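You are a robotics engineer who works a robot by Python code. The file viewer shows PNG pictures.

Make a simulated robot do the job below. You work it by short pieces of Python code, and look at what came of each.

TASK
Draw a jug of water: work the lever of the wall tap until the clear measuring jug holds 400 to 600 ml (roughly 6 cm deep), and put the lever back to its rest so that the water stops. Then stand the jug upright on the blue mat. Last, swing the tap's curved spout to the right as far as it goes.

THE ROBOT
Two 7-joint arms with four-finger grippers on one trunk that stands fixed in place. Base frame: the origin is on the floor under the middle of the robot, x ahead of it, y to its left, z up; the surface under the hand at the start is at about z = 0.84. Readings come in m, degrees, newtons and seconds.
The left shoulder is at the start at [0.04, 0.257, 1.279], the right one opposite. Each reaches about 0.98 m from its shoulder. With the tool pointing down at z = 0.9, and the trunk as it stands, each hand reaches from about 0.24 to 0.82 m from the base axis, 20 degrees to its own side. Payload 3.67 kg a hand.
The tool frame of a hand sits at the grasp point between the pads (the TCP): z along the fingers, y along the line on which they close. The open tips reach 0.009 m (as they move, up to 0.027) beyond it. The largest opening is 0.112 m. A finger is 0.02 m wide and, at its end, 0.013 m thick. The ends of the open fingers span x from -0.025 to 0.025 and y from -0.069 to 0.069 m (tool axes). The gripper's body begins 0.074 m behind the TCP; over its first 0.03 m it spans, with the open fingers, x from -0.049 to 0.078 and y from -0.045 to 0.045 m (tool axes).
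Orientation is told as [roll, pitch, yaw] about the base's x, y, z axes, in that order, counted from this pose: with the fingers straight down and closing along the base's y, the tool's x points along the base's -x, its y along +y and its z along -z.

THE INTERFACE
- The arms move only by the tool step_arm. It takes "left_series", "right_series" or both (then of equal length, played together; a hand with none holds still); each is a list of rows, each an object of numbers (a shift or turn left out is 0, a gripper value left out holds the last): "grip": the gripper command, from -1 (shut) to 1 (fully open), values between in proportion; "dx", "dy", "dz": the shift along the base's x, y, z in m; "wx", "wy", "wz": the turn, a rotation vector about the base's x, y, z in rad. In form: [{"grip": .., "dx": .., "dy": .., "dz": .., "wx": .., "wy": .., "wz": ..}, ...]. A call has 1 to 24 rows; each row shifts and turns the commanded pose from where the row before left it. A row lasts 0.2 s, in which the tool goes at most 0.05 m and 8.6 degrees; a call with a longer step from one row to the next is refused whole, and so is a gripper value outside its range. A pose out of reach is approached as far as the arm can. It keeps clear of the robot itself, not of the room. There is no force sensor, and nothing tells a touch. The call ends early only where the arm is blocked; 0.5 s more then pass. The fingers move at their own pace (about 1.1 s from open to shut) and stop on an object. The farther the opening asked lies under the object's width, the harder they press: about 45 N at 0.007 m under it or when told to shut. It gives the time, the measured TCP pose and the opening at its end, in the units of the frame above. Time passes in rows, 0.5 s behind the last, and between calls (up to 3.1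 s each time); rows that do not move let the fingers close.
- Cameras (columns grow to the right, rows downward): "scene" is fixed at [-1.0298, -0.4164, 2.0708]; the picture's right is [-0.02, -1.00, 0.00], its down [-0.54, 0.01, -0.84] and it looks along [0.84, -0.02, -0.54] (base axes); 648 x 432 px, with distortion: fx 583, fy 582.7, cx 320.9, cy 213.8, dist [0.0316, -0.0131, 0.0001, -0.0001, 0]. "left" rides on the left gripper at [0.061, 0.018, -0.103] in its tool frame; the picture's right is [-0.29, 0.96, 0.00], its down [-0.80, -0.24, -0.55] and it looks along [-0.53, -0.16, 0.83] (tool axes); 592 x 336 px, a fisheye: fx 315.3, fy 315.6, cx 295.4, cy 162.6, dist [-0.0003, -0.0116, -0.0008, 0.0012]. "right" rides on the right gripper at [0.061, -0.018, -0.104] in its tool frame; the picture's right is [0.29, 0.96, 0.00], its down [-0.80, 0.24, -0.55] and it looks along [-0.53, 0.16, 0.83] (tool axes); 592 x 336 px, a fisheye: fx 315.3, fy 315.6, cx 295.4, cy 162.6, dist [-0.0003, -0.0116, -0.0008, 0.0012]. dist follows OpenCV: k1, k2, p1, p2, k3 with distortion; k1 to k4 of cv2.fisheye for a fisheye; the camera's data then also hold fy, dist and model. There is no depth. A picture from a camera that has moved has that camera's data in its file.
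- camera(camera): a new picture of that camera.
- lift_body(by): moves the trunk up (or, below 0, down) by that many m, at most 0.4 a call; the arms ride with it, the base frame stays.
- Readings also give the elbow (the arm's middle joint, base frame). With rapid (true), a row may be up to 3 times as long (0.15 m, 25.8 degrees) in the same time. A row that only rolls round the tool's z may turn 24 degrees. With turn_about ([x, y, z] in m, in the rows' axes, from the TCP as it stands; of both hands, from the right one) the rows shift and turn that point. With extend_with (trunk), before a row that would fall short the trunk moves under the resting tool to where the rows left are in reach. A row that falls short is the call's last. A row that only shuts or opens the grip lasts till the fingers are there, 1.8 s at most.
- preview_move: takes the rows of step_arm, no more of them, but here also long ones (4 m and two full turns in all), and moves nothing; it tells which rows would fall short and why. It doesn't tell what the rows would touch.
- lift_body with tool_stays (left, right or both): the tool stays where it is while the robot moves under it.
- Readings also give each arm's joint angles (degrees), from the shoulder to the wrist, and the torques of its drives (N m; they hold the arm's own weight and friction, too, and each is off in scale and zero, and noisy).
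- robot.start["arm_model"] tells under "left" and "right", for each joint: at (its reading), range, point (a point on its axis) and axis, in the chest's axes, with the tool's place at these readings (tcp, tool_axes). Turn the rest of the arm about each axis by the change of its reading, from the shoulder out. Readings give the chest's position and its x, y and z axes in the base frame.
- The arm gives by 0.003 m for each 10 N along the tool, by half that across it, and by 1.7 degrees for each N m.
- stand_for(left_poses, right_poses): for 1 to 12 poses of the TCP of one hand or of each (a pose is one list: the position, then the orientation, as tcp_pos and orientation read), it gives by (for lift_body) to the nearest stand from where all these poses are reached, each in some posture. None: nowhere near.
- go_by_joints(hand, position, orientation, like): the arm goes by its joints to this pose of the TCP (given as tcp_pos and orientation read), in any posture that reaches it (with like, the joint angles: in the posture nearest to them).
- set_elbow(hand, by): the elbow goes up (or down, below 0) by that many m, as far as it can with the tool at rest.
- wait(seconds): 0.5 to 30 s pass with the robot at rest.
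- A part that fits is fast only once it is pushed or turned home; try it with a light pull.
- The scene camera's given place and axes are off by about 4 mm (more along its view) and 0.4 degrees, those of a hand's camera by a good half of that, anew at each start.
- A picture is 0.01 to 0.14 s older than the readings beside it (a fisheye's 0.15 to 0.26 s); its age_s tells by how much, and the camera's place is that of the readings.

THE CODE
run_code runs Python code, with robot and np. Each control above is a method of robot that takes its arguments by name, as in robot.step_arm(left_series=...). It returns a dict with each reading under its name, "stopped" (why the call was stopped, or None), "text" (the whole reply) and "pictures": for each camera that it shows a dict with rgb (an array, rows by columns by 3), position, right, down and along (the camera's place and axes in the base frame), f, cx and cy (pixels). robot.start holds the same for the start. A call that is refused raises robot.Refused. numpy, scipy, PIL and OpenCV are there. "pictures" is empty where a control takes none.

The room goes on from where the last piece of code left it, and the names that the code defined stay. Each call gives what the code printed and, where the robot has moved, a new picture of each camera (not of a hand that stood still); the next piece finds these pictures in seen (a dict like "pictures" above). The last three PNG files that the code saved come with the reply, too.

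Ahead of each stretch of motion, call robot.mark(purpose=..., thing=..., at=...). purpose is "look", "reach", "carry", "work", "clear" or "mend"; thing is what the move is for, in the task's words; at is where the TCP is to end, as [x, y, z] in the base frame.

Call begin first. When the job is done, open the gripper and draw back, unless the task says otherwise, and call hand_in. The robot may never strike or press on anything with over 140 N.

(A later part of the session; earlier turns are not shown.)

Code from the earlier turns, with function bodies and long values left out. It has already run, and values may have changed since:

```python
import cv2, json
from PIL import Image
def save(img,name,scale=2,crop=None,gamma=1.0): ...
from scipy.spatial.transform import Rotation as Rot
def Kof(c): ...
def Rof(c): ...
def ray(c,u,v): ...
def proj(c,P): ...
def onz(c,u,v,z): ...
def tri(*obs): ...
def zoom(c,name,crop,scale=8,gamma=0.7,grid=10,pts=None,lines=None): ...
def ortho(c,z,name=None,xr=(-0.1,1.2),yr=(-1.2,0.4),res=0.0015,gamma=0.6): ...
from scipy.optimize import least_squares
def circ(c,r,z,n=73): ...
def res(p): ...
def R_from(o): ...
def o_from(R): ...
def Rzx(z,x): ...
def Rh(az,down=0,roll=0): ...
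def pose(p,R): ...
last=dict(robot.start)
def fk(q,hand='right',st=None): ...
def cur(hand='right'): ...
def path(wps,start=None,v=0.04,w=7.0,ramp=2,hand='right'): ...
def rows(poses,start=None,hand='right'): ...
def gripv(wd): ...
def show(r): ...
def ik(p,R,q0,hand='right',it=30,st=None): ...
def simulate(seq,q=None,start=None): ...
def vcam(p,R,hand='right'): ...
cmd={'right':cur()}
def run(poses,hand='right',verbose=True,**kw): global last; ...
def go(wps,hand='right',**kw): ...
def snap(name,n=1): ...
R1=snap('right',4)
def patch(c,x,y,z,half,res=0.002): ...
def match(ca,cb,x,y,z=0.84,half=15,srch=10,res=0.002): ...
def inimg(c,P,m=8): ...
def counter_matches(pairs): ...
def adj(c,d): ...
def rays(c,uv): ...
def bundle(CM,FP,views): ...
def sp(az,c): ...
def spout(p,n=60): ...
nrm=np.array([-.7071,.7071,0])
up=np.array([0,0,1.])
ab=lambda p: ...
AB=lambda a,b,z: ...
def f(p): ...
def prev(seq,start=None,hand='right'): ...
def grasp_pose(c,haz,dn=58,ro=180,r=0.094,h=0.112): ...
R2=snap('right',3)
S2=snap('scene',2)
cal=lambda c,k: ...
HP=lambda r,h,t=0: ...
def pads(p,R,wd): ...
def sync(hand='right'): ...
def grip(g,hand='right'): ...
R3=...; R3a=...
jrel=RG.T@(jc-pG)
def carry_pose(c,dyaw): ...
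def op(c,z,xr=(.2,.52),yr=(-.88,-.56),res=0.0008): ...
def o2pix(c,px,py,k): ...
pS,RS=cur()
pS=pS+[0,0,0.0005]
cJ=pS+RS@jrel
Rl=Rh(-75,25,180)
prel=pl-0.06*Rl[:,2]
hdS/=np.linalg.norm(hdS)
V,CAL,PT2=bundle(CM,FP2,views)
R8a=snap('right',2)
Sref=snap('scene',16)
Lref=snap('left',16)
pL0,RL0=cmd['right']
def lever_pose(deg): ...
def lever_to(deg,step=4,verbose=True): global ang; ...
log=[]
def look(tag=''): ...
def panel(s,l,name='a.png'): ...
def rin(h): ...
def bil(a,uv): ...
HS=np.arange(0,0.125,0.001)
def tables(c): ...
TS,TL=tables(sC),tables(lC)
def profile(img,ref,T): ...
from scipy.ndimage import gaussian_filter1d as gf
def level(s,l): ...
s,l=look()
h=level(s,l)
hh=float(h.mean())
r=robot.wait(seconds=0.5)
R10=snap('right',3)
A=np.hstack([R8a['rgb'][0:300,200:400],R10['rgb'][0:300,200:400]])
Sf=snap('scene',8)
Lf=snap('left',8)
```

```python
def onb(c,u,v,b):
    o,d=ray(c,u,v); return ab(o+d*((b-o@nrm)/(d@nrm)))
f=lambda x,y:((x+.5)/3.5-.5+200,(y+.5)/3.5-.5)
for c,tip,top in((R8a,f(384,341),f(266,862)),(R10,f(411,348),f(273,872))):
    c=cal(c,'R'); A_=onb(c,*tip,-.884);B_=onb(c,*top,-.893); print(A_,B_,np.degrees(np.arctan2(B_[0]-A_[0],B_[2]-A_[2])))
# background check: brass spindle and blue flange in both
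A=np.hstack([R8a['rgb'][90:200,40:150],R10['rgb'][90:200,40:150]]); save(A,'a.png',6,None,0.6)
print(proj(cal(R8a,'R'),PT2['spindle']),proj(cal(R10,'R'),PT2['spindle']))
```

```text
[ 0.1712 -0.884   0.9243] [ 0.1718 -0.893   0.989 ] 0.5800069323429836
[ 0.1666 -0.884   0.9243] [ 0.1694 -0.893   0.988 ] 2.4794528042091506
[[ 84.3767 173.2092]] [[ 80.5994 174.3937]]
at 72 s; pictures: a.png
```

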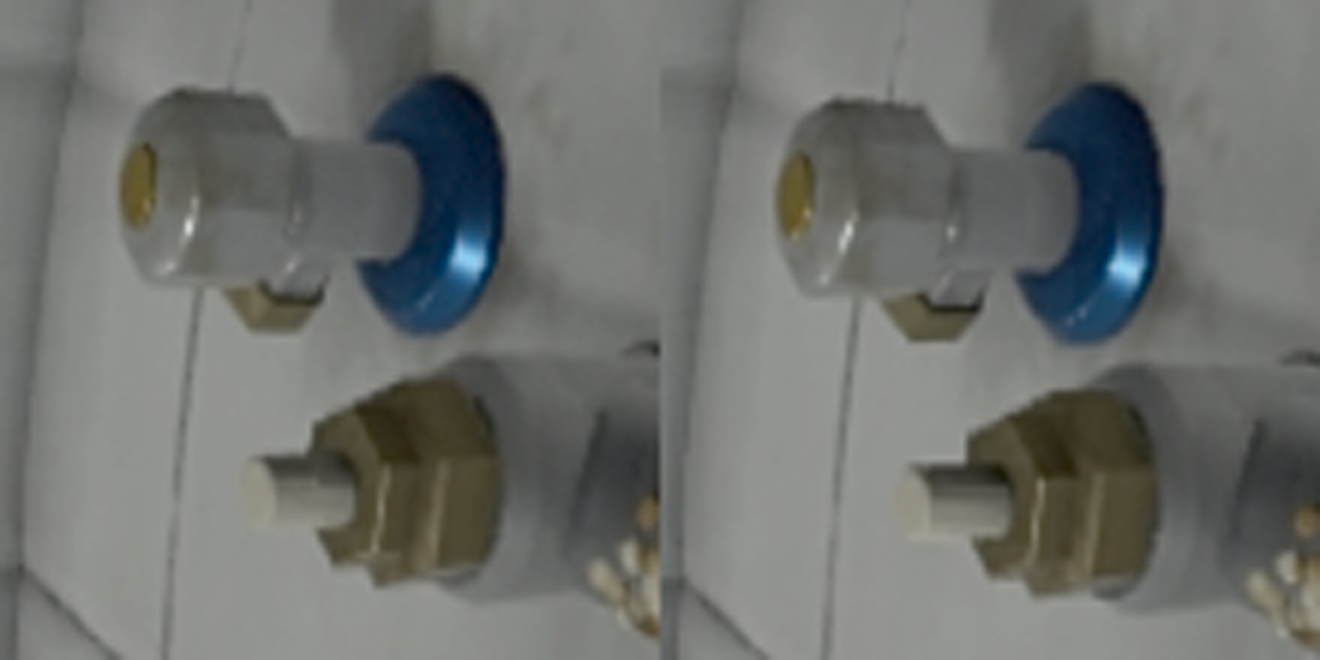

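```python
p,R=cur()
tipP=AB(0.1666,-0.884,0.9243); topP=AB(0.1694,-0.893,0.988)
yt=(R.T@(tipP-p)); print(yt,R.T@(topP-p))
dist=0.0448/2-yt[1]-0.005+0.0024+0.001; print(dist)
pc,Rc=cmd['right']; d=-R[:,1]*dist
robot.mark(purpose='work',thing='lever of the wall tap',at=[float(x) for x in p+d])
r=run([(pc+d*f_,Rc,None) for f_ in (0.55,0.85,1.0)])
R11=snap('right',3)
A=np.hstack([R8a['rgb'][0:300,200:400],R11['rgb'][0:300,200:400]]); save(A,'a.png',3.5,None,0.5)
```

```text
[0.0174 0.0012 0.0075] [-0.0442  0.0035 -0.0113]
0.01956824833381993
{'stopped': None, 'time': 72.9, 'right_tcp_pos': [0.4904, -0.7484, 0.9435], 'right_orientation': [-0.2, -65.0, -74.9], 'right_opening': 0.0451, 'right_joint angles': [1.7, 81.0, -27.2, 97.5, 8.9, -78.2, 111.0], 'right_joint torques': [12.81, 23.1, 9.03, 0.59, -1.26, -1.56, 0.31], 'right_elbow': [0.0716, -0.6008, 1.21], 'chest position': [0.0059, -0.0029, 1.277]}
err [ 0.0033  0.0003 -0.0015] [-0.0219  0.0816 -0.0813]
noise 1.2743390255436946
at 73 s; pictures: scene, right, a.png
```

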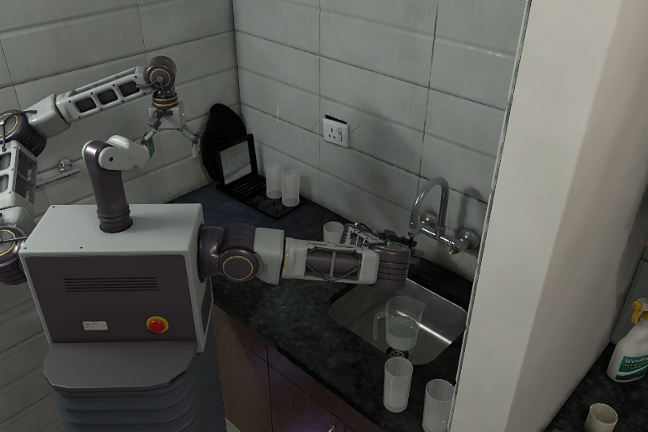

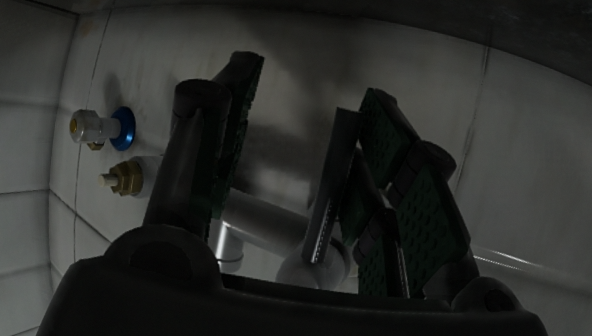

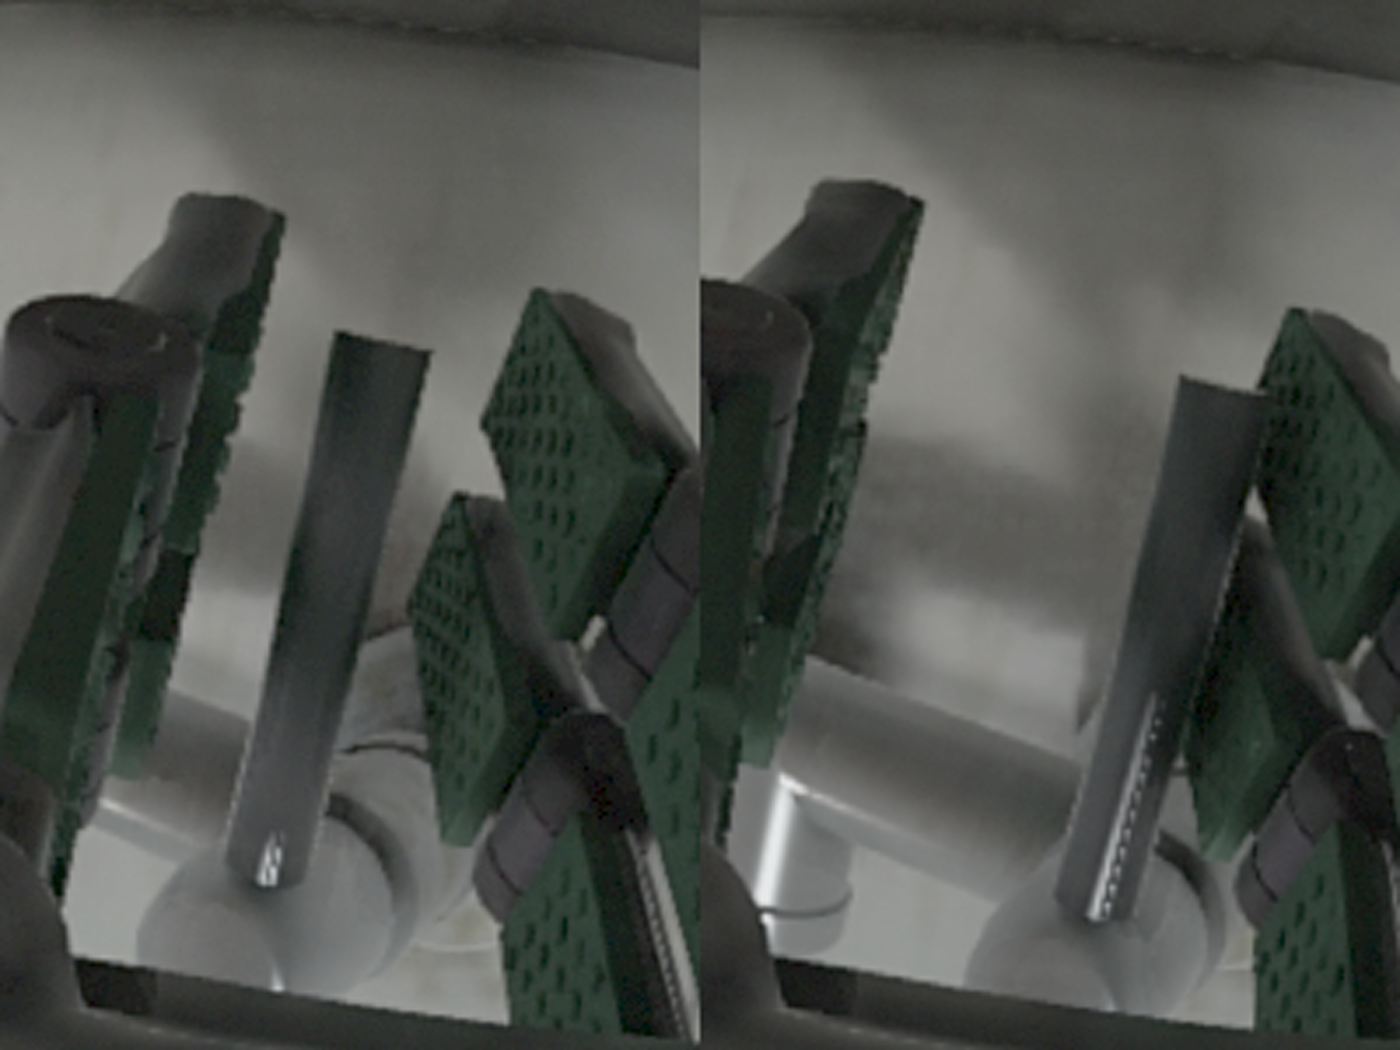

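```python
c=cal(R11,'R')
A_=onb(c,*f(527,385),-.884);B_=onb(c,*f(397,897),-.893); print(A_,B_,np.degrees(np.arctan2(B_[0]-A_[0],B_[2]-A_[2])))
s=snap('scene',4); l=snap('left',4); print(level(s,l))
```

```text
[ 0.1713 -0.884   0.9239] [ 0.171  -0.893   0.9884] -0.2584351640419954
noise 1.0965545057438824
noise 2.786521173280629
[0.066 0.064 0.068 0.062]
at 73 s; pictures: none, as the robot has not moved
```

```python
sync(); p,R=cmd['right']
w=[(p+R[:,1]*0.012-R[:,2]*0.025,R,gripv(0.05)),(prel+[-0.012,0.008,0],Rl,None),(np.array([0.385,-0.618,0.92]),Rh(-75,45,180),None),(pS+0.018*hdS+[0,0,0.055],RS,None),(pS,RS,None)]
ps=path(w,cmd['right'],v=0.033,w=7); print(len(ps))
for q,Q,_ in ps: print(np.round(q,3),end=' ')
t=robot.preview_move(right_series=rows(ps,cmd['right']))['text'];print(t)
if 'every row' in t:
    robot.mark(purpose='reach',thing='measuring jug',at=[float(x) for x in pS])
    r=run(ps)
    R12=snap('right',3)
    A=np.hstack([R3a['rgb'][0:300,150:400],R12['rgb'][0:300,150:400]]); save(A,'a.png',3,None,0.5)
    S12=snap('scene',4); zoom(S12,'b.png',(330,210,470,375),6)
```

```text
13
[ 0.494 -0.738  0.948] [ 0.496 -0.719  0.956] [ 0.483 -0.689  0.969] [ 0.463 -0.666  0.968] [ 0.435 -0.644  0.957] [ 0.406 -0.627  0.94 ] [ 0.386 -0.618  0.921] [ 0.373 -0.616  0.896] [ 0.362 -0.615  0.862] [ 0.357 -0.614  0.827] [ 0.357 -0.618  0.795] [ 0.359 -0.627  0.774] [ 0.361 -0.632  0.764] every row is in reach
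{'stopped': None, 'time': 76.0, 'right_tcp_pos': [0.3568, -0.6316, 0.7648], 'right_orientation': [-0.1, -32.3, -74.5], 'right_opening': 0.0504, 'right_joint angles': [-6.3, 88.5, -41.8, 106.9, 31.7, -58.2, 124.7], 'right_joint torques': [10.1, 20.29, 5.97, 2.09, -0.73, -0.38, 0.16], 'right_elbow': [0.0625, -0.6092, 1.2473], 'chest position': [0.0051, -0.0032, 1.2774]}
err [-0.0039  0.      0.0012] [-0.1927 -0.0534  0.    ]
noise 1.8866634534316464
noise 1.0972266362685539
at 76 s; pictures: scene, right, a.png, b.png
```

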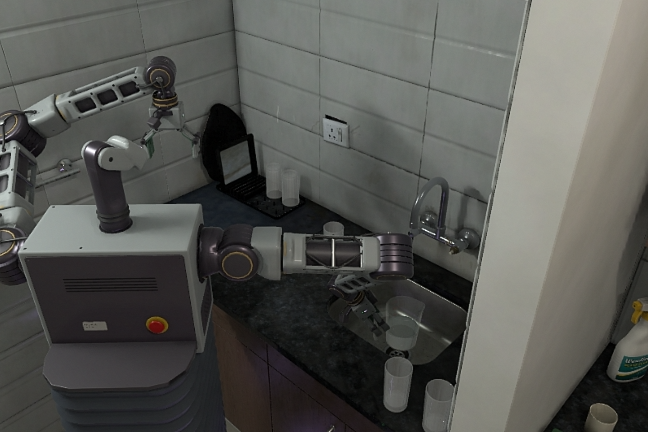

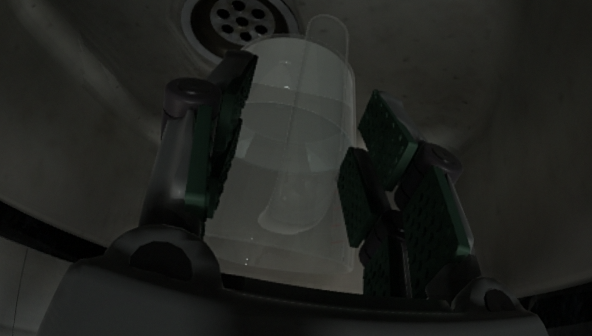

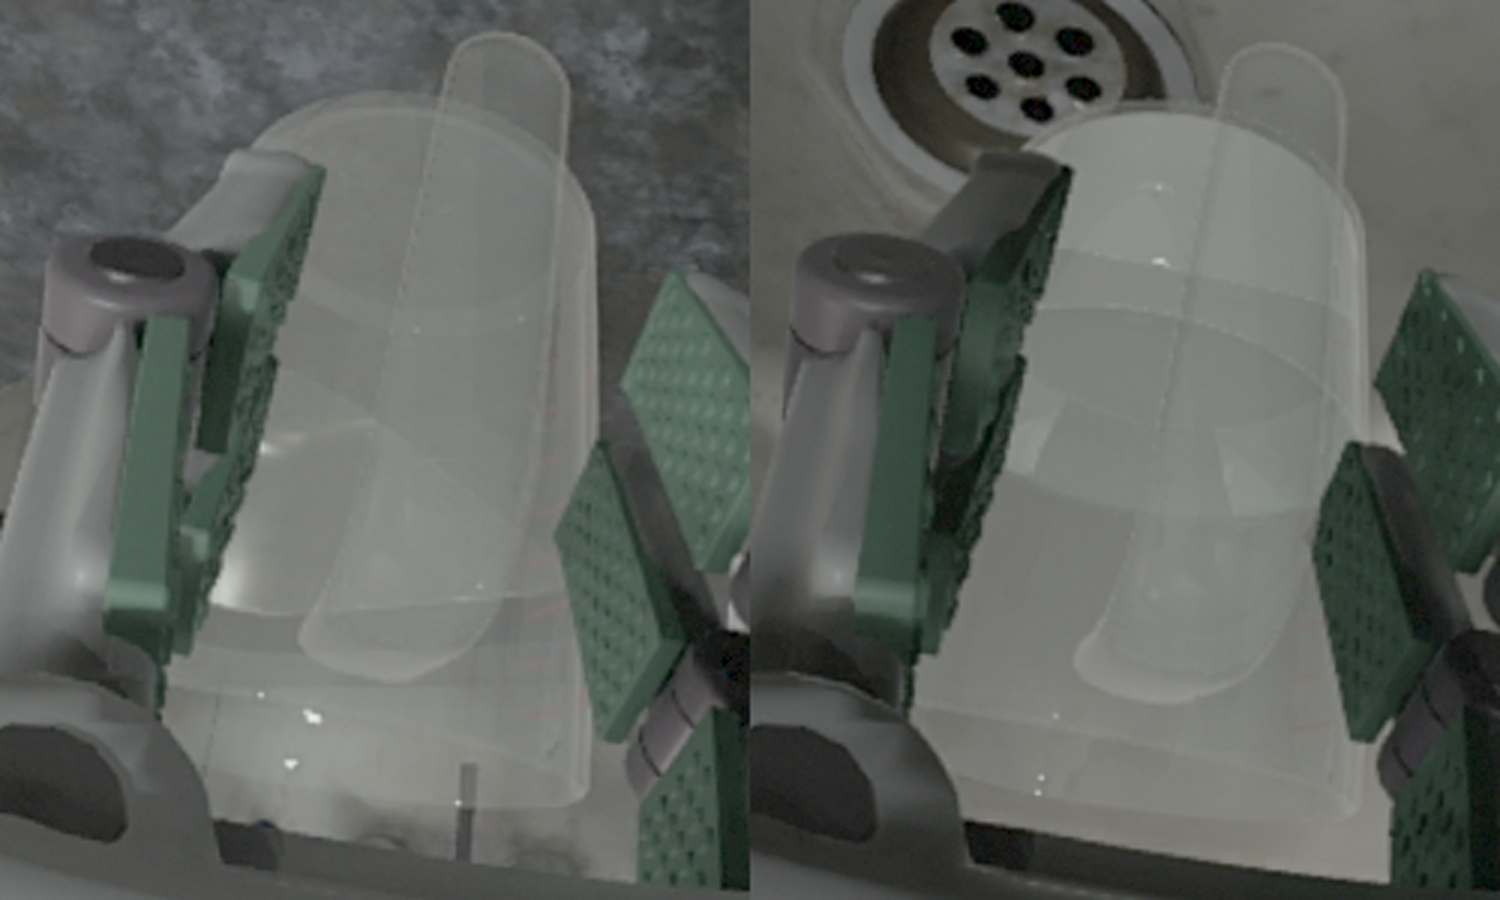

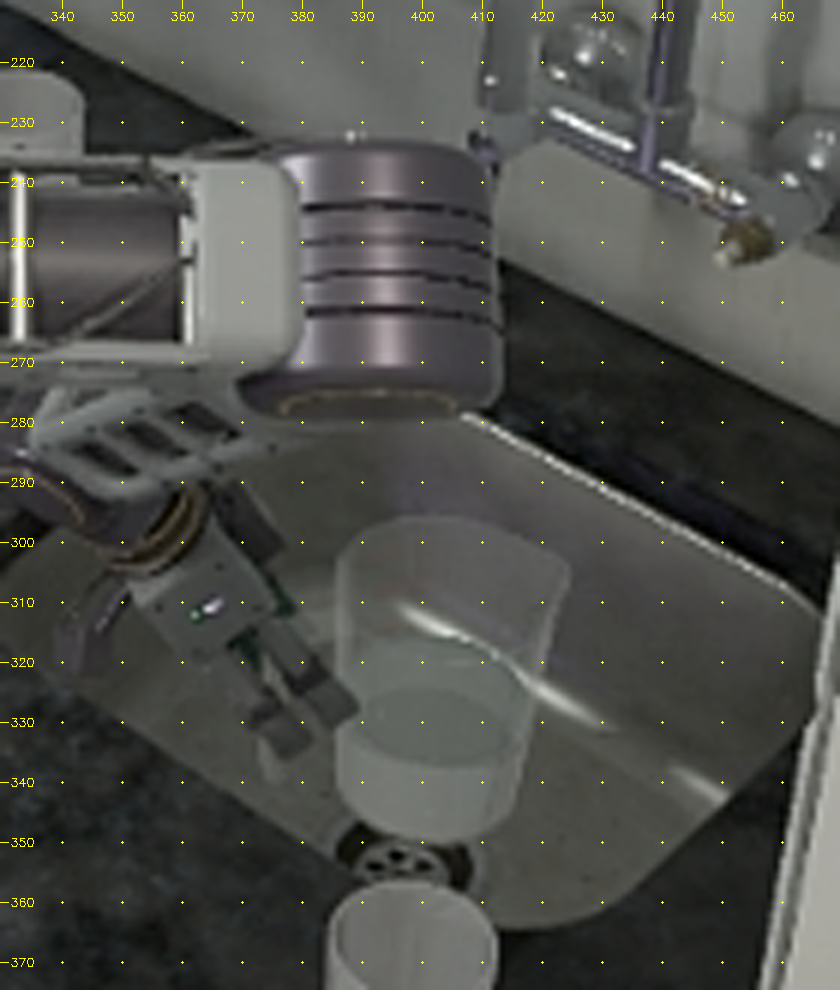

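```python
c=cal(R12,'R'); g=lambda x,y:((x-750+.5)/3-.5+150,(y+.5)/3-.5)
surf=[g(1060,310),g(1130,306),g(1200,316),g(1270,347),g(1330,392),g(1030,482),g(1100,505),g(1170,516),g(1240,518),g(1300,510)]
s=least_squares(lambda x:[np.hypot(*(onz(c,u,v,x[0])[:2]-cJ[:2]-x[2:]))-x[1] for u,v in surf]+list(x[2:]*0.3),[0.715,0.05,0,0]); print('surface z, r',s.x,s.x[0]-cJ[2],np.round(s.fun,4))
bot=[g(1050,140),g(1100,119),g(1160,112),g(1220,122),g(1280,153),g(1325,195)]
s2_=least_squares(lambda x:[np.hypot(*(onz(c,u,v,x[0])[:2]-cJ[:2]-s.x[2:]))-x[1] for u,v in bot],[0.655,0.045]); print('water bottom z, r',s2_.x,np.round(s2_.fun,4))
r1_,r2_=s2_.x[1],s.x[1]; print('ml',1e6*np.pi*(s.x[0]-s2_.x[0])*(r1_**2+r1_*r2_+r2_**2)/3)
p,R=cur(); pc,Rc=cmd['right']
robot.mark(purpose='reach',thing='measuring jug',at=[float(x) for x in pS])
r=run([(pc+(pS-p)*0.9,Rc,gripv(0.035))],verbose=False); r=grip(-1)
```

```text
surface z, r [0.7147 0.0501 0.0014 0.0012] 0.06334519990420173 [-0.0015  0.0002  0.0013 -0.     -0.0005  0.0014 -0.0002 -0.0015 -0.0006  0.0015  0.0004  0.0004]
water bottom z, r [0.6553 0.0458] [ 0.0017  0.0012  0.001   0.0003 -0.0017 -0.0025]
ml 429.3925569054761
{'stopped': None, 'time': 77.7, 'right_tcp_pos': [0.3602, -0.6319, 0.7651], 'right_orientation': [-0.2, -32.2, -74.4], 'right_opening': 0.0219, 'right_joint angles': [-5.9, 87.7, -41.5, 106.3, 32.0, -58.7, 123.6], 'right_joint torques': [10.74, 20.27, 6.42, 2.07, -0.63, -0.25, 0.13], 'right_elbow': [0.0578, -0.6059, 1.2405], 'chest position': [0.0051, -0.0033, 1.2774]}
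at 78 s; pictures: scene, right
```

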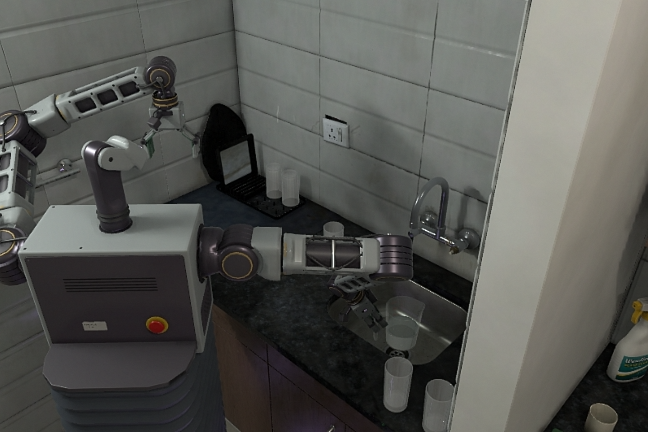

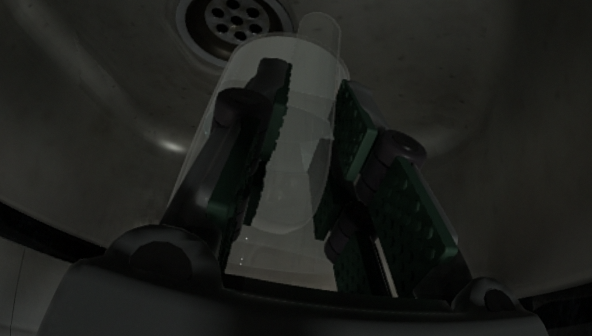

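```python
def unwrap(c,c0,az0,az1,rfun,k=4000):
    hs=np.arange(0.15,0,-1/k); azs=np.radians(np.linspace(az0,az1,int(abs(az1-az0)/57.3*0.055*k)))
    H,A_=np.meshgrid(hs,azs,indexing='ij'); r=rfun(H)
    P=np.c_[(c0[0]+r*np.cos(A_)).ravel(),(c0[1]+r*np.sin(A_)).ravel(),(c0[2]+H).ravel()]
    uv=proj(c,P).astype(np.float32).reshape(H.shape+(2,)); im=cv2.remap(c['rgb'].astype(np.float32),uv[...,0],uv[...,1],cv2.INTER_CUBIC)
    red=im[...,0]-0.5*(im[...,1]+im[...,2]); red-=np.median(red)
    a=np.ascontiguousarray(np.dstack([np.clip(60+red*22,0,255)]*3).astype(np.uint8))
    for h in np.arange(0.01,0.15,0.01):
        y=int((0.15-h)*k); cv2.line(a,(0,y),(10,y),(255,255,0),1); cv2.putText(a,'%d'%round(h*1000),(12,y+4),0,0.4,(255,255,0),1)
    return a
ro=lambda h:0.0502+(0.0585-0.0502)*h/0.145
j0=np.array([0.4022,-0.3784,0.843])
A=np.hstack([unwrap(cal(R1,'R'),j0,-60,60,ro),unwrap(cal(S2,'S'),j0,-60,60,ro),unwrap(cal(R2,'R'),j0,-60,60,ro)])
Image.fromarray(A).save('a.png')
# outer radius from the close views: silhouette distance of rays from the jug's axis
def sil(c,u,v,c0):
    o,d=ray(c,u,v); t=((c0-o)[:2]@d[:2])/(d[:2]@d[:2]); P=o+t*d; return round(np.hypot(*(P-c0)[:2]),4),round(P[2]-c0[2],3)
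c=cal(R3,'R'); g0=lambda x,y:((x+.5)/3-.5+150,(y+.5)/3-.5)
print('left edge',[sil(c,*g0(x,y),j0) for x,y in [(235,180),(190,290),(125,450),(45,640)]])
c=cal(R3a,'R'); print('right edge',[sil(c,*g0(x,y),j0) for x,y in [(596,250),(599,400),(597,550),(590,740)]])
c=cal(R12,'R'); print('R12 outer',[sil(c,*g(x,y),cJ) for x,y in [(1365,240),(1368,400)]],'water edge',[sil(c,*g(x,y),cJ) for x,y in [(1346,260),(1352,400)]])
zoom(R12,'b.png',(225,20,375,200),7,0.5)
```

```text
left edge [(np.float64(0.0494), np.float64(0.004)), (np.float64(0.0502), np.float64(0.042)), (np.float64(0.0524), np.float64(0.086)), (np.float64(0.057), np.float64(0.131))]
right edge [(np.float64(0.0517), np.float64(0.002)), (np.float64(0.0554), np.float64(0.049)), (np.float64(0.0579), np.float64(0.087)), (np.float64(0.0605), np.float64(0.129))]
R12 outer [(np.float64(0.0503), np.float64(-0.0)), (np.float64(0.0537), np.float64(0.05))] water edge [(np.float64(0.0456), np.float64(0.006)), (np.float64(0.0499), np.float64(0.05))]
at 78 s; pictures: a.png, b.png
```

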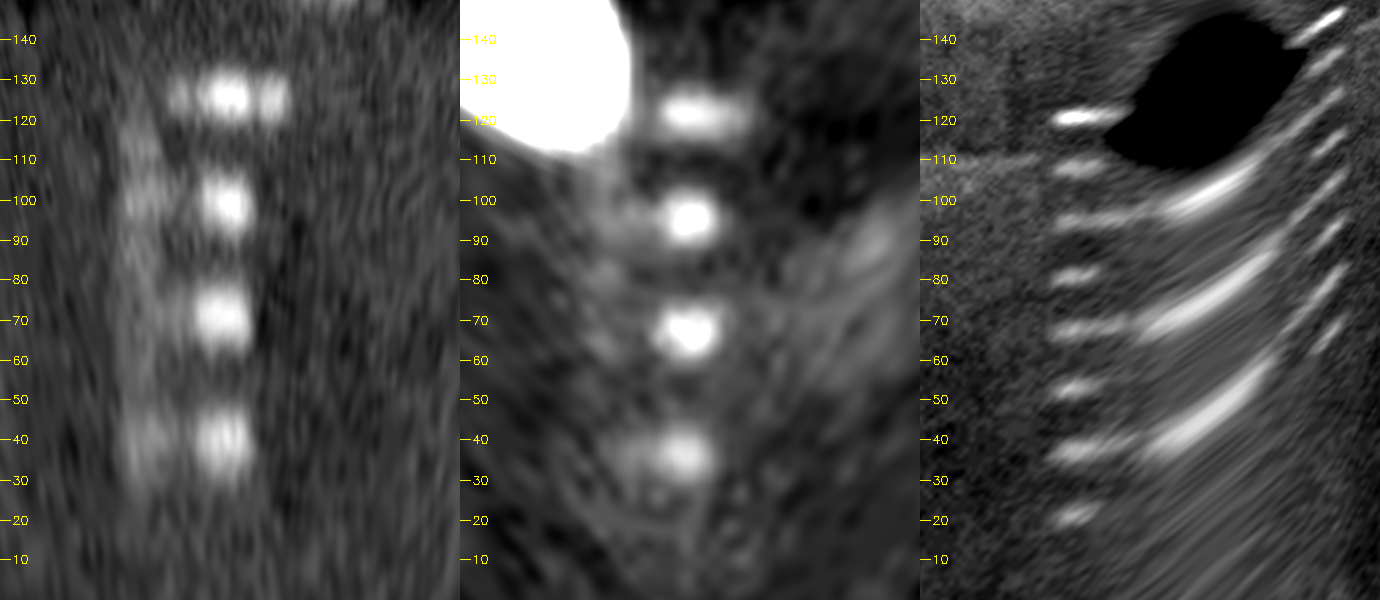

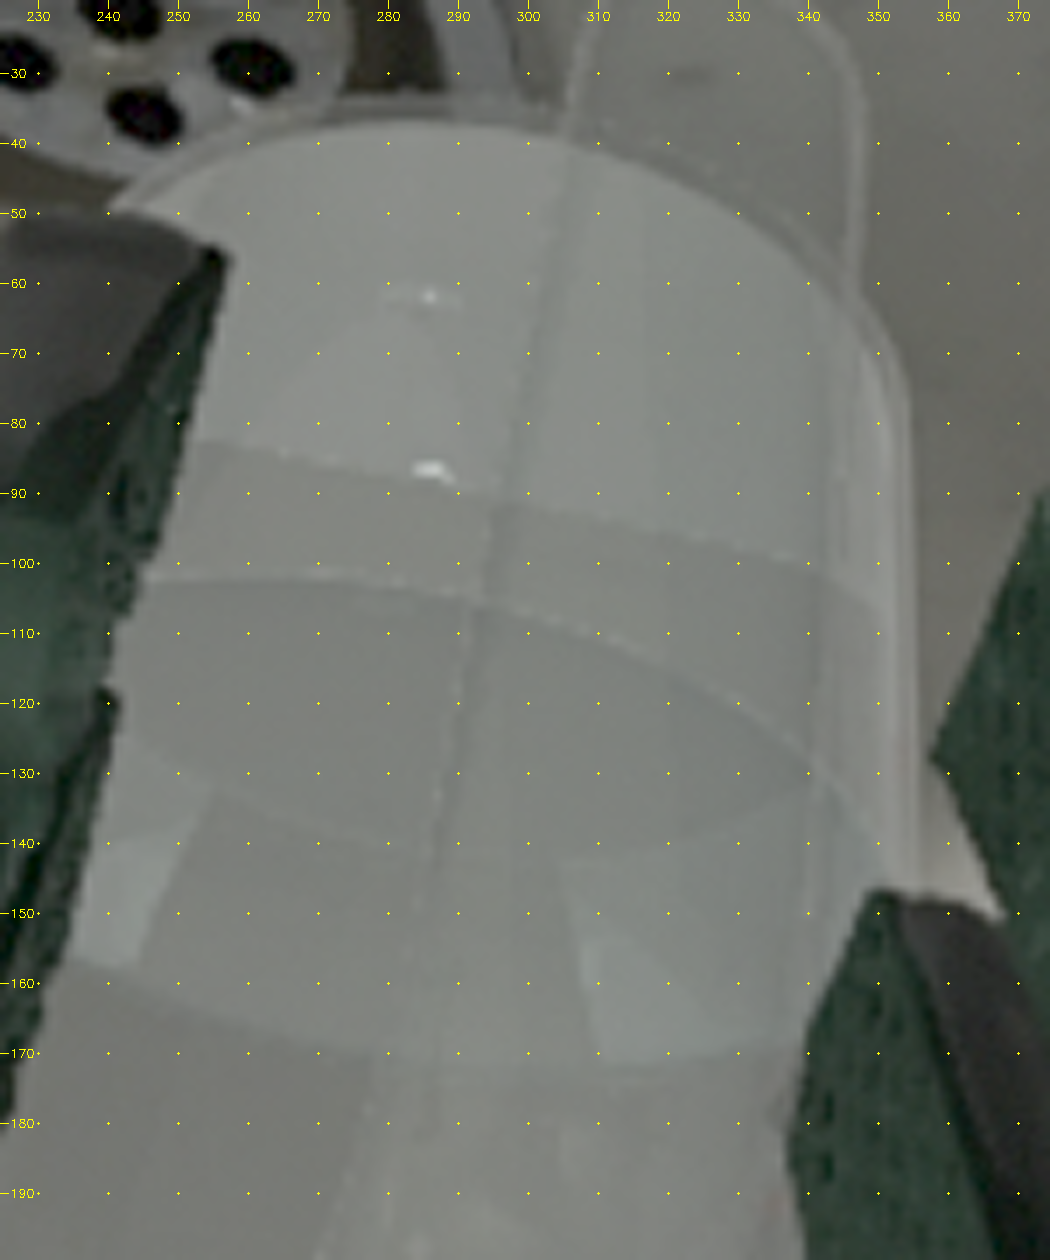

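```python
sync(); pG2,RG2=cur(); jrel2=RG2.T@(cJ-pG2); print(jrel,jrel2)
def cp(c,haz_):
    R=Rot.from_euler('z',haz_-105.5,degrees=True).as_matrix()@RG2; return np.array(c)-R@jrel2,R
for hm in (135,150,165):
  for cm in ([0.68,-0.19],[0.67,-0.20]):
    seq=[cp([cJ[0],cJ[1],0.70],105.5),cp([0.385,-0.715,0.83],104),cp([0.388,-0.66,0.885],101),cp([0.40,-0.50,0.895],97),cp([0.49,-0.34,0.895],112),cp([0.62,-0.225,0.885],hm-8),cp(cm+[0.862],hm),cp(cm+[0.845],hm)]
    print(hm,cm,prev(seq))
simulate([(str(i),p,R) for i,(p,R) in enumerate(seq)])
print('mat match z')
for z in (0.840,0.843,0.846,0.849):
    ds=[m[0] for m in [match(V['R0'],V['L0'],x,y,z) for x in np.arange(.58,.78,.03) for y in np.arange(-.28,-.12,.03)] if m]
    dc=[m[0] for m in [match(V['R0'],V['L0'],x,y,z) for x in np.arange(.40,.55,.02) for y in np.arange(-.22,-.08,.02) if -0.707*x+0.707*y>-0.46] if m]
    print(z,len(ds),np.median(ds,0),len(dc),np.median(dc,0) if dc else None)
```

```text
[-0.0214 -0.0021  0.1459] [-0.0202 -0.0014  0.1471]
135 [0.68, -0.19] every row is in reach
135 [0.67, -0.2] every row is in reach
150 [0.68, -0.19] every row is in reach
150 [0.67, -0.2] every row is in reach
165 [0.68, -0.19] every row is in reach
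165 [0.67, -0.2] every row is in reach
0 [ -6.  96. -41. 112.  38. -58. 125.] 0.0 elbow [ 0.0664 -0.6089  1.2898] wrist [ 0.3293 -0.518   1.0012]
1 [  1. 116. -40. 124.  55. -57. 123.] 0.0 elbow [ 0.0623 -0.5819  1.4147] wrist [ 0.3357 -0.5073  1.1312]
2 [  4. 118. -32. 130.  63. -67. 125.] 0.0 elbow [ 0.0572 -0.5753  1.43  ] wrist [ 0.3497 -0.45    1.1862]
3 [-39. 114.  21. 136.  70. -89. 146.] 0.0 elbow [ 0.1622 -0.5724  1.38  ] wrist [ 0.3765 -0.2878  1.1962]
4 [-56. 143.  42. 127.  80. -82. 150.] 0.0 elbow [ 0.2975 -0.451   1.4231] wrist [ 0.4123 -0.1412  1.1962]
5 [-57. 145.  42. 124.  63. -63. 117.] 0.0 elbow [ 0.3054 -0.4426  1.4198] wrist [ 0.4245 -0.1393  1.1862]
6 [-62. 147.  42. 116.  61. -56. 108.] 0.0002 elbow [ 0.3217 -0.4306  1.4027] wrist [ 0.4645 -0.1425  1.1632]
7 [-64. 147.  42. 115.  58. -56. 109.] 0.0002 elbow [ 0.3274 -0.4304  1.3891] wrist [ 0.4645 -0.1425  1.1462]
mat match z
0.84 42 [-0.0001 -0.0032] 22 [-0.0005 -0.001 ]
0.843 42 [-0.     -0.0008] 21 [-0.0003  0.0014]
0.846 42 [0.0001 0.0017] 20 [-0.0001  0.0037]
0.849 42 [0.0003 0.0041] 20 [0.0001 0.0059]
at 78 s; pictures: scene
```

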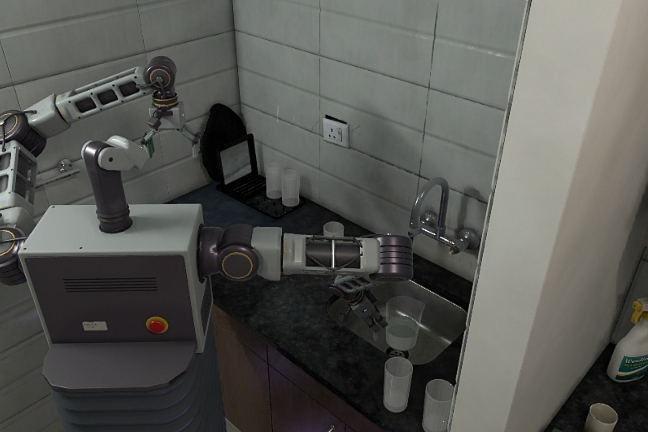

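```python
R13a=snap('right',2)
cM=np.array([0.675,-0.19,0.846]); HM=150
robot.mark(purpose='carry',thing='measuring jug',at=[float(x) for x in cp(cM,HM)[0]])
r=go([(*cp([cJ[0],cJ[1],0.72],105.5),None)],v=0.025,ramp=2)
R13=snap('right',3)
A=np.hstack([R13a['rgb'][0:300,150:400],R13['rgb'][0:300,150:400]]); save(A,'a.png',3,None,0.5)
```

```text
noise 1.1666411885422905
{'stopped': None, 'time': 79.2, 'right_tcp_pos': [0.3589, -0.632, 0.8319], 'right_orientation': [0.0, -31.2, -74.6], 'right_opening': 0.0219, 'right_joint angles': [-4.6, 100.3, -41.9, 114.4, 40.6, -56.2, 125.5], 'right_joint torques': [13.46, 23.16, 7.73, -0.14, -1.45, -1.04, 0.15], 'right_elbow': [0.07, -0.6086, 1.3185], 'chest position': [0.0047, -0.0034, 1.2785]}
err [-0.0013 -0.0001 -0.0018] [ 1.0091  0.1033 -0.0949]
noise 2.0466288325675603
at 80 s; pictures: scene, right, a.png
```

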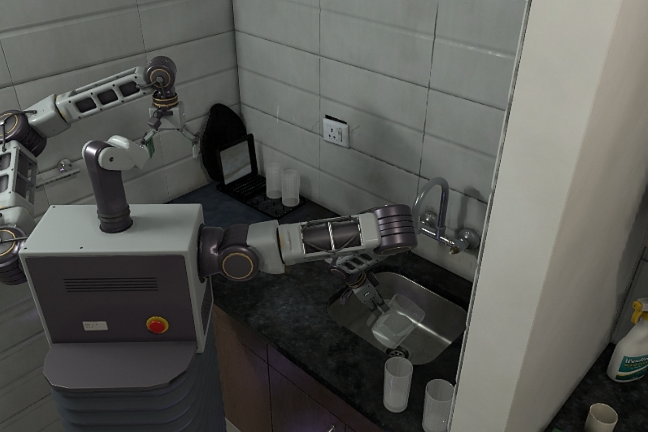

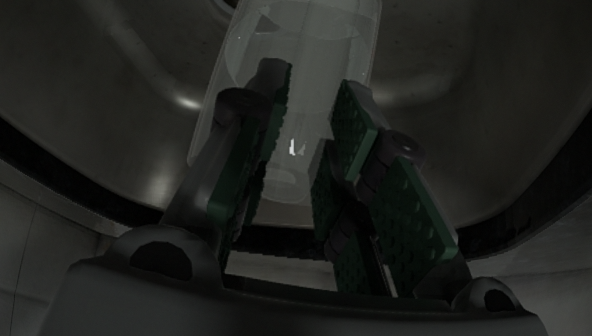

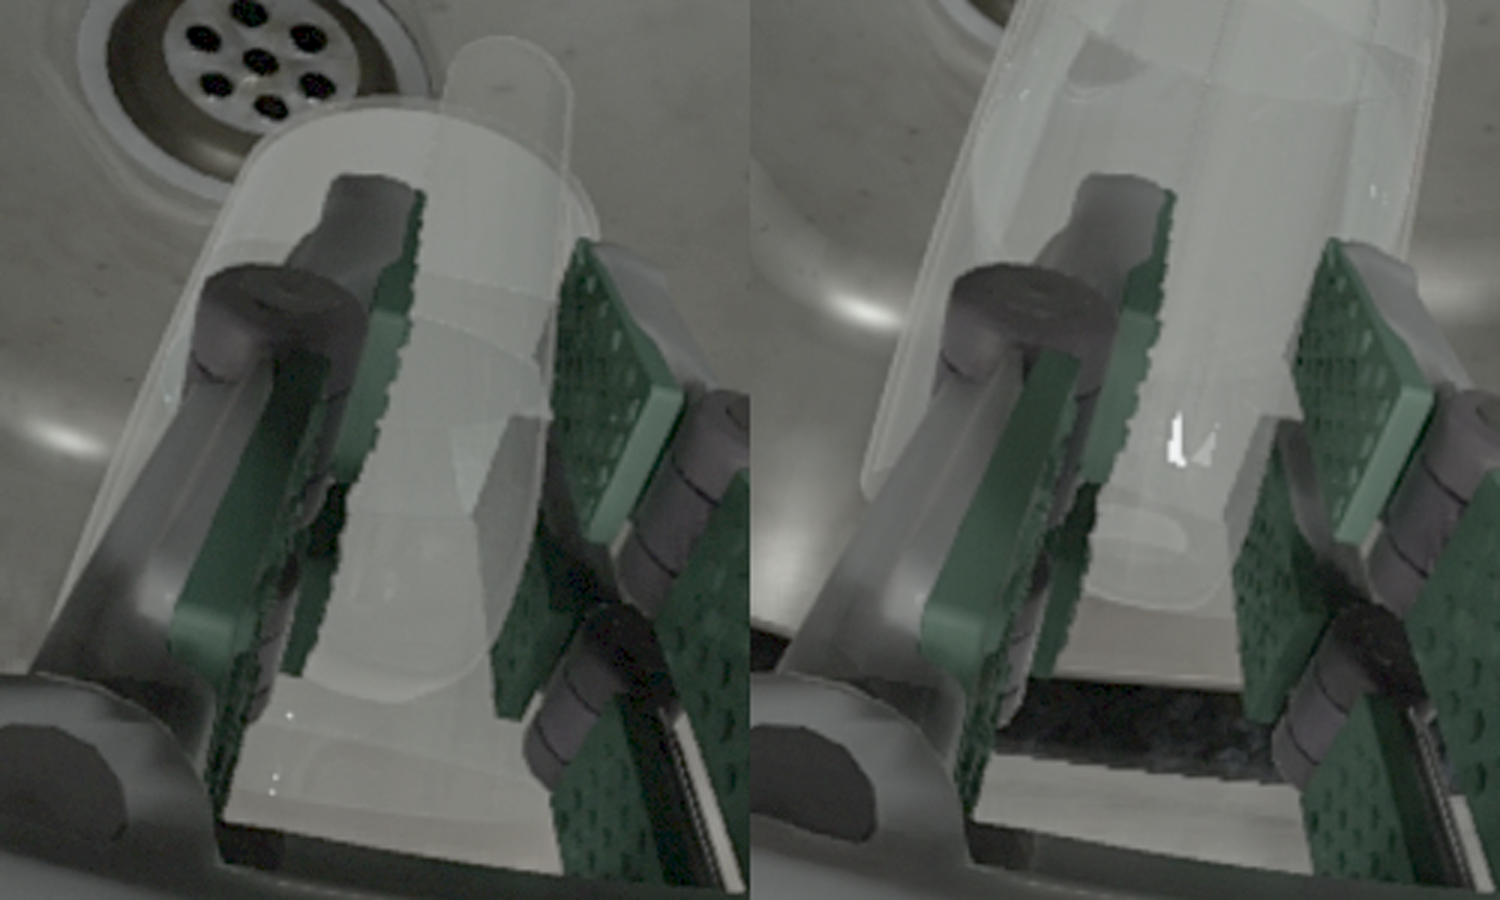

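```python
Sa=seen['scene']; Sb=snap('scene',2); Lb=snap('left',2); Rb_=snap('right',1)
print('change',np.abs(Sa['rgb'][285:355,365:430].astype(float)-Sb['rgb'][285:355,365:430]).mean())
def jug_lines(c,Q):
    out=[]
    for r_,h in((0.0593,0.145),(0.0502,0.0)):
        out.append(circ([0,0],r_,h)@Q.T+c)
    return out
p,R=cur(); yax=R[:,1]
def tilted(th,piv=np.zeros(3)):
    Q0=R@RG2.T; c0=p+R@jrel2; Q=Rot.from_rotvec(yax*np.radians(th)).as_matrix(); pv=p+R@piv
    return pv+Q@(c0-pv),Q@Q0
c_,Q_=tilted(28); print(c_,Q_[:,2])
if Q_[:,2]@hdS>0: yax=-yax; c_,Q_=tilted(28); print(c_,Q_[:,2])
zoom(cal(Sa,'S'),'a.png',(350,270,440,360),10,lines=jug_lines(c_,Q_))
zoom(cal(Sb,'S'),'b.png',(350,270,440,360),10)
zoom(cal(Lb,'L'),'c.png',(0,30,130,140),8,lines=jug_lines(c_,Q_))
```

```text
noise 1.0971193563897255
noise 1.464407357112286
change 2.355238095238095
[ 0.365  -0.6597  0.6862] [ 0.1259 -0.4682  0.8746]
at 81 s; pictures: a.png, b.png, c.png
```

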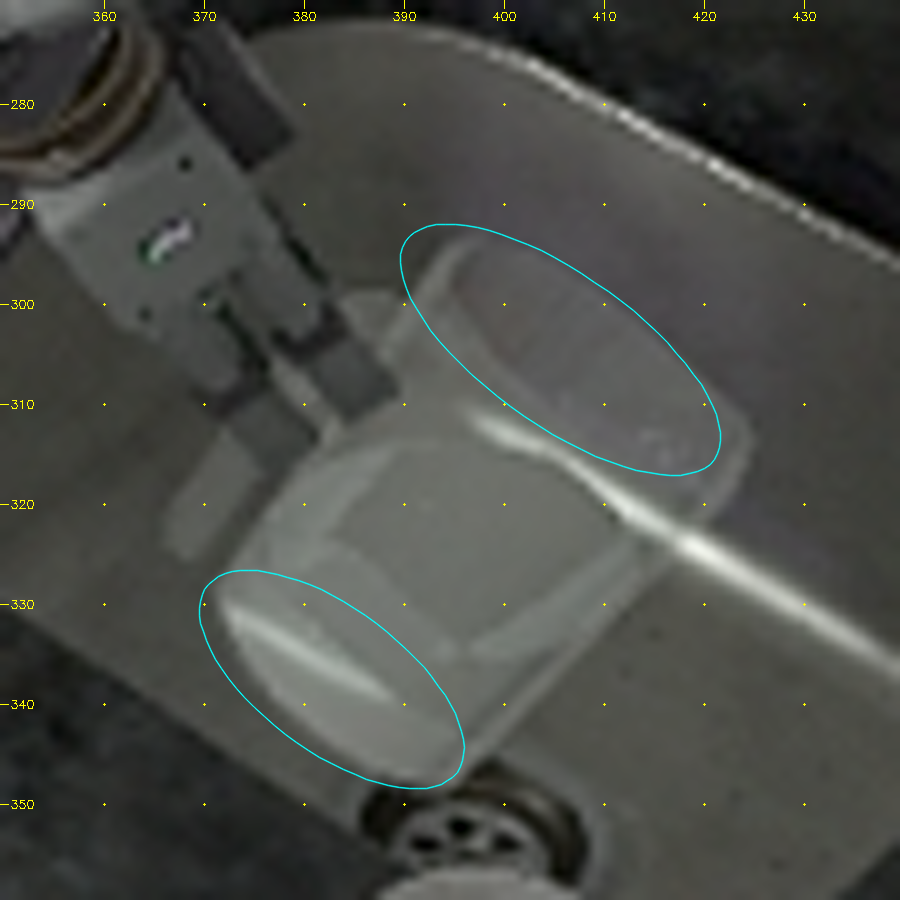

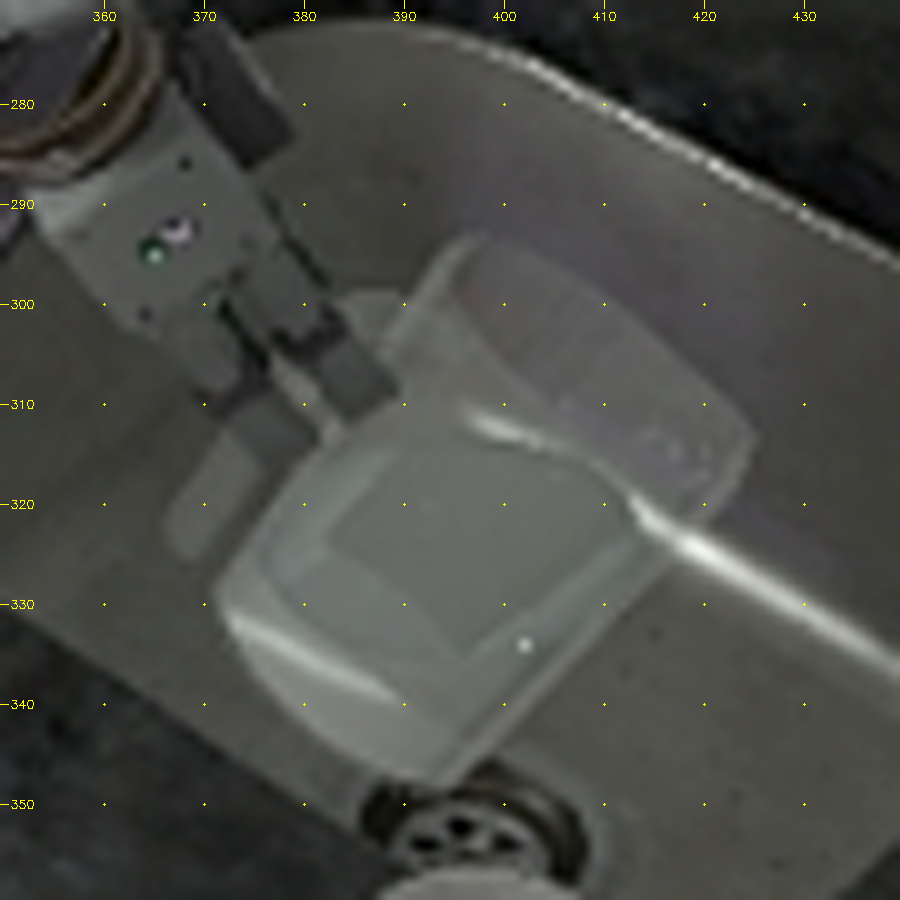

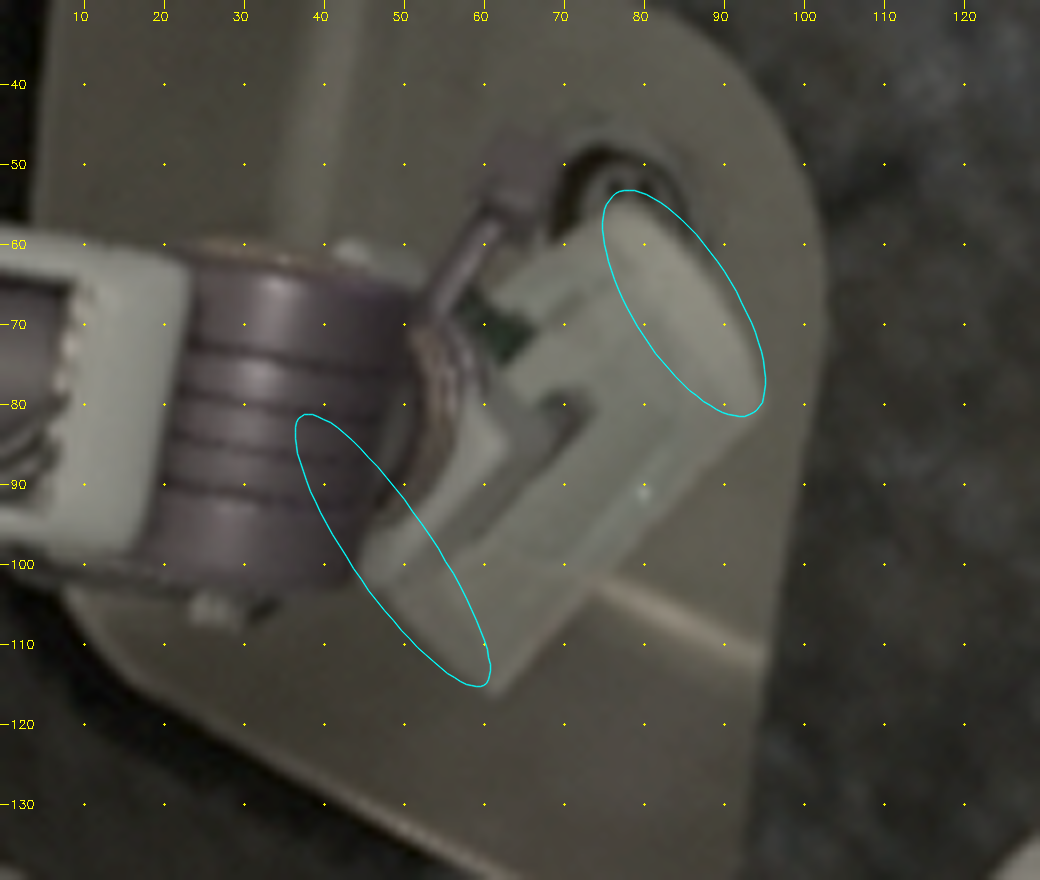

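```python
Sb=snap('scene',6); Lb=snap('left',6); sb=cal(Sb,'S'); lb=cal(Lb,'L')
p,R=cur(); fw=-hdS.copy(); print(fw)
rout=lambda h:0.0502+(0.0587-0.0502)*h/0.145
def jpose(x):
    Q=Rot.from_rotvec(np.cross(up,fw)*np.radians(x[0])).as_matrix(); return p+x[1]*fw+x[2]*up+x[3]*np.cross(up,fw),Q
def raydist(c,u,v,c0,Q):
    o,d=ray(c,u,v); o=Q.T@(o-c0); d=Q.T@d; t=-(o[:2]@d[:2])/(d[:2]@d[:2]); P=o+t*d; return np.hypot(*P[:2])-rout(P[2])
def ringdist(c,u,v,c0,Q,r_,h):
    uv=proj(c,circ([0,0],r_,h,721)@Q.T+c0); return np.linalg.norm(uv-[u,v],axis=1).min()*0.0034
def fr(x):
    c0,Q=jpose(x)
    r=[raydist(sb,u,v,c0,Q) for u,v in[(392.5,296.5),(377,319.5),(372.5,326),(399,343),(408,333),(415,325.5)]]
    r+=[raydist(lb,u,v,c0,Q) for u,v in[(90,86),(78,99),(67,111)]]
    r+=[ringdist(sb,u,v,c0,Q,0.0502,0) for u,v in[(371.3,330),(375,337.5),(381,343),(388,347)]]
    r+=[ringdist(lb,u,v,c0,Q,0.0502,0) for u,v in[(83,57),(90,66),(95,77)]]
    r+=[ringdist(sb,u,v,c0,Q,0.0593,0.145) for u,v in[(397,293),(405,295.5),(412,300.5)]]
    return np.array(r)*1000
s=least_squares(fr,[30,0.035,-0.146,0],diff_step=1e-3,x_scale=[1,.002,.002,.002]); print(s.x,np.round(s.fun,1))
c0,Q=jpose(s.x); TH=s.x[0]
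E=c0+Q@(0.0495*fw); lip=c0+Q@(0.073*fw+0.145*up); print('base',c0,'edge',E,ab(E),'lip',ab(lip))
tj=Q.T@(p-c0); print('TCP in jug frame r,h',-tj@fw,tj[2])
zoom(sb,'a.png',(350,270,440,360),10,lines=jug_lines(c0,Q))
zoom(cal(snap('right',3),'R'),'b.png',(150,0,450,336),3,0.5,grid=20,lines=jug_lines(c0,Q))
```

```text
noise 1.0951498298174502
noise 1.1969192862106997
[ 0.2435 -0.9699 -0.    ]
[33.4173  0.0328 -0.1507  0.004 ] [ 0.1 -0.6 -0.5 -0.6 -1.5 -1.5 -2.4  0.4  1.9  1.8  1.2  1.8  1.9  1.7  0.2  1.   1.6  1.6  2.8]
base [ 0.3708 -0.6629  0.6812] edge [ 0.3808 -0.7029  0.654 ] [ 0.2278 -0.7663  0.654 ] lip [ 0.2789 -0.8517  0.7621]
TCP in jug frame r,h 0.11036709741475173 0.1076855578664764
noise 1.4795269280274352
at 81 s; pictures: a.png, b.png
```

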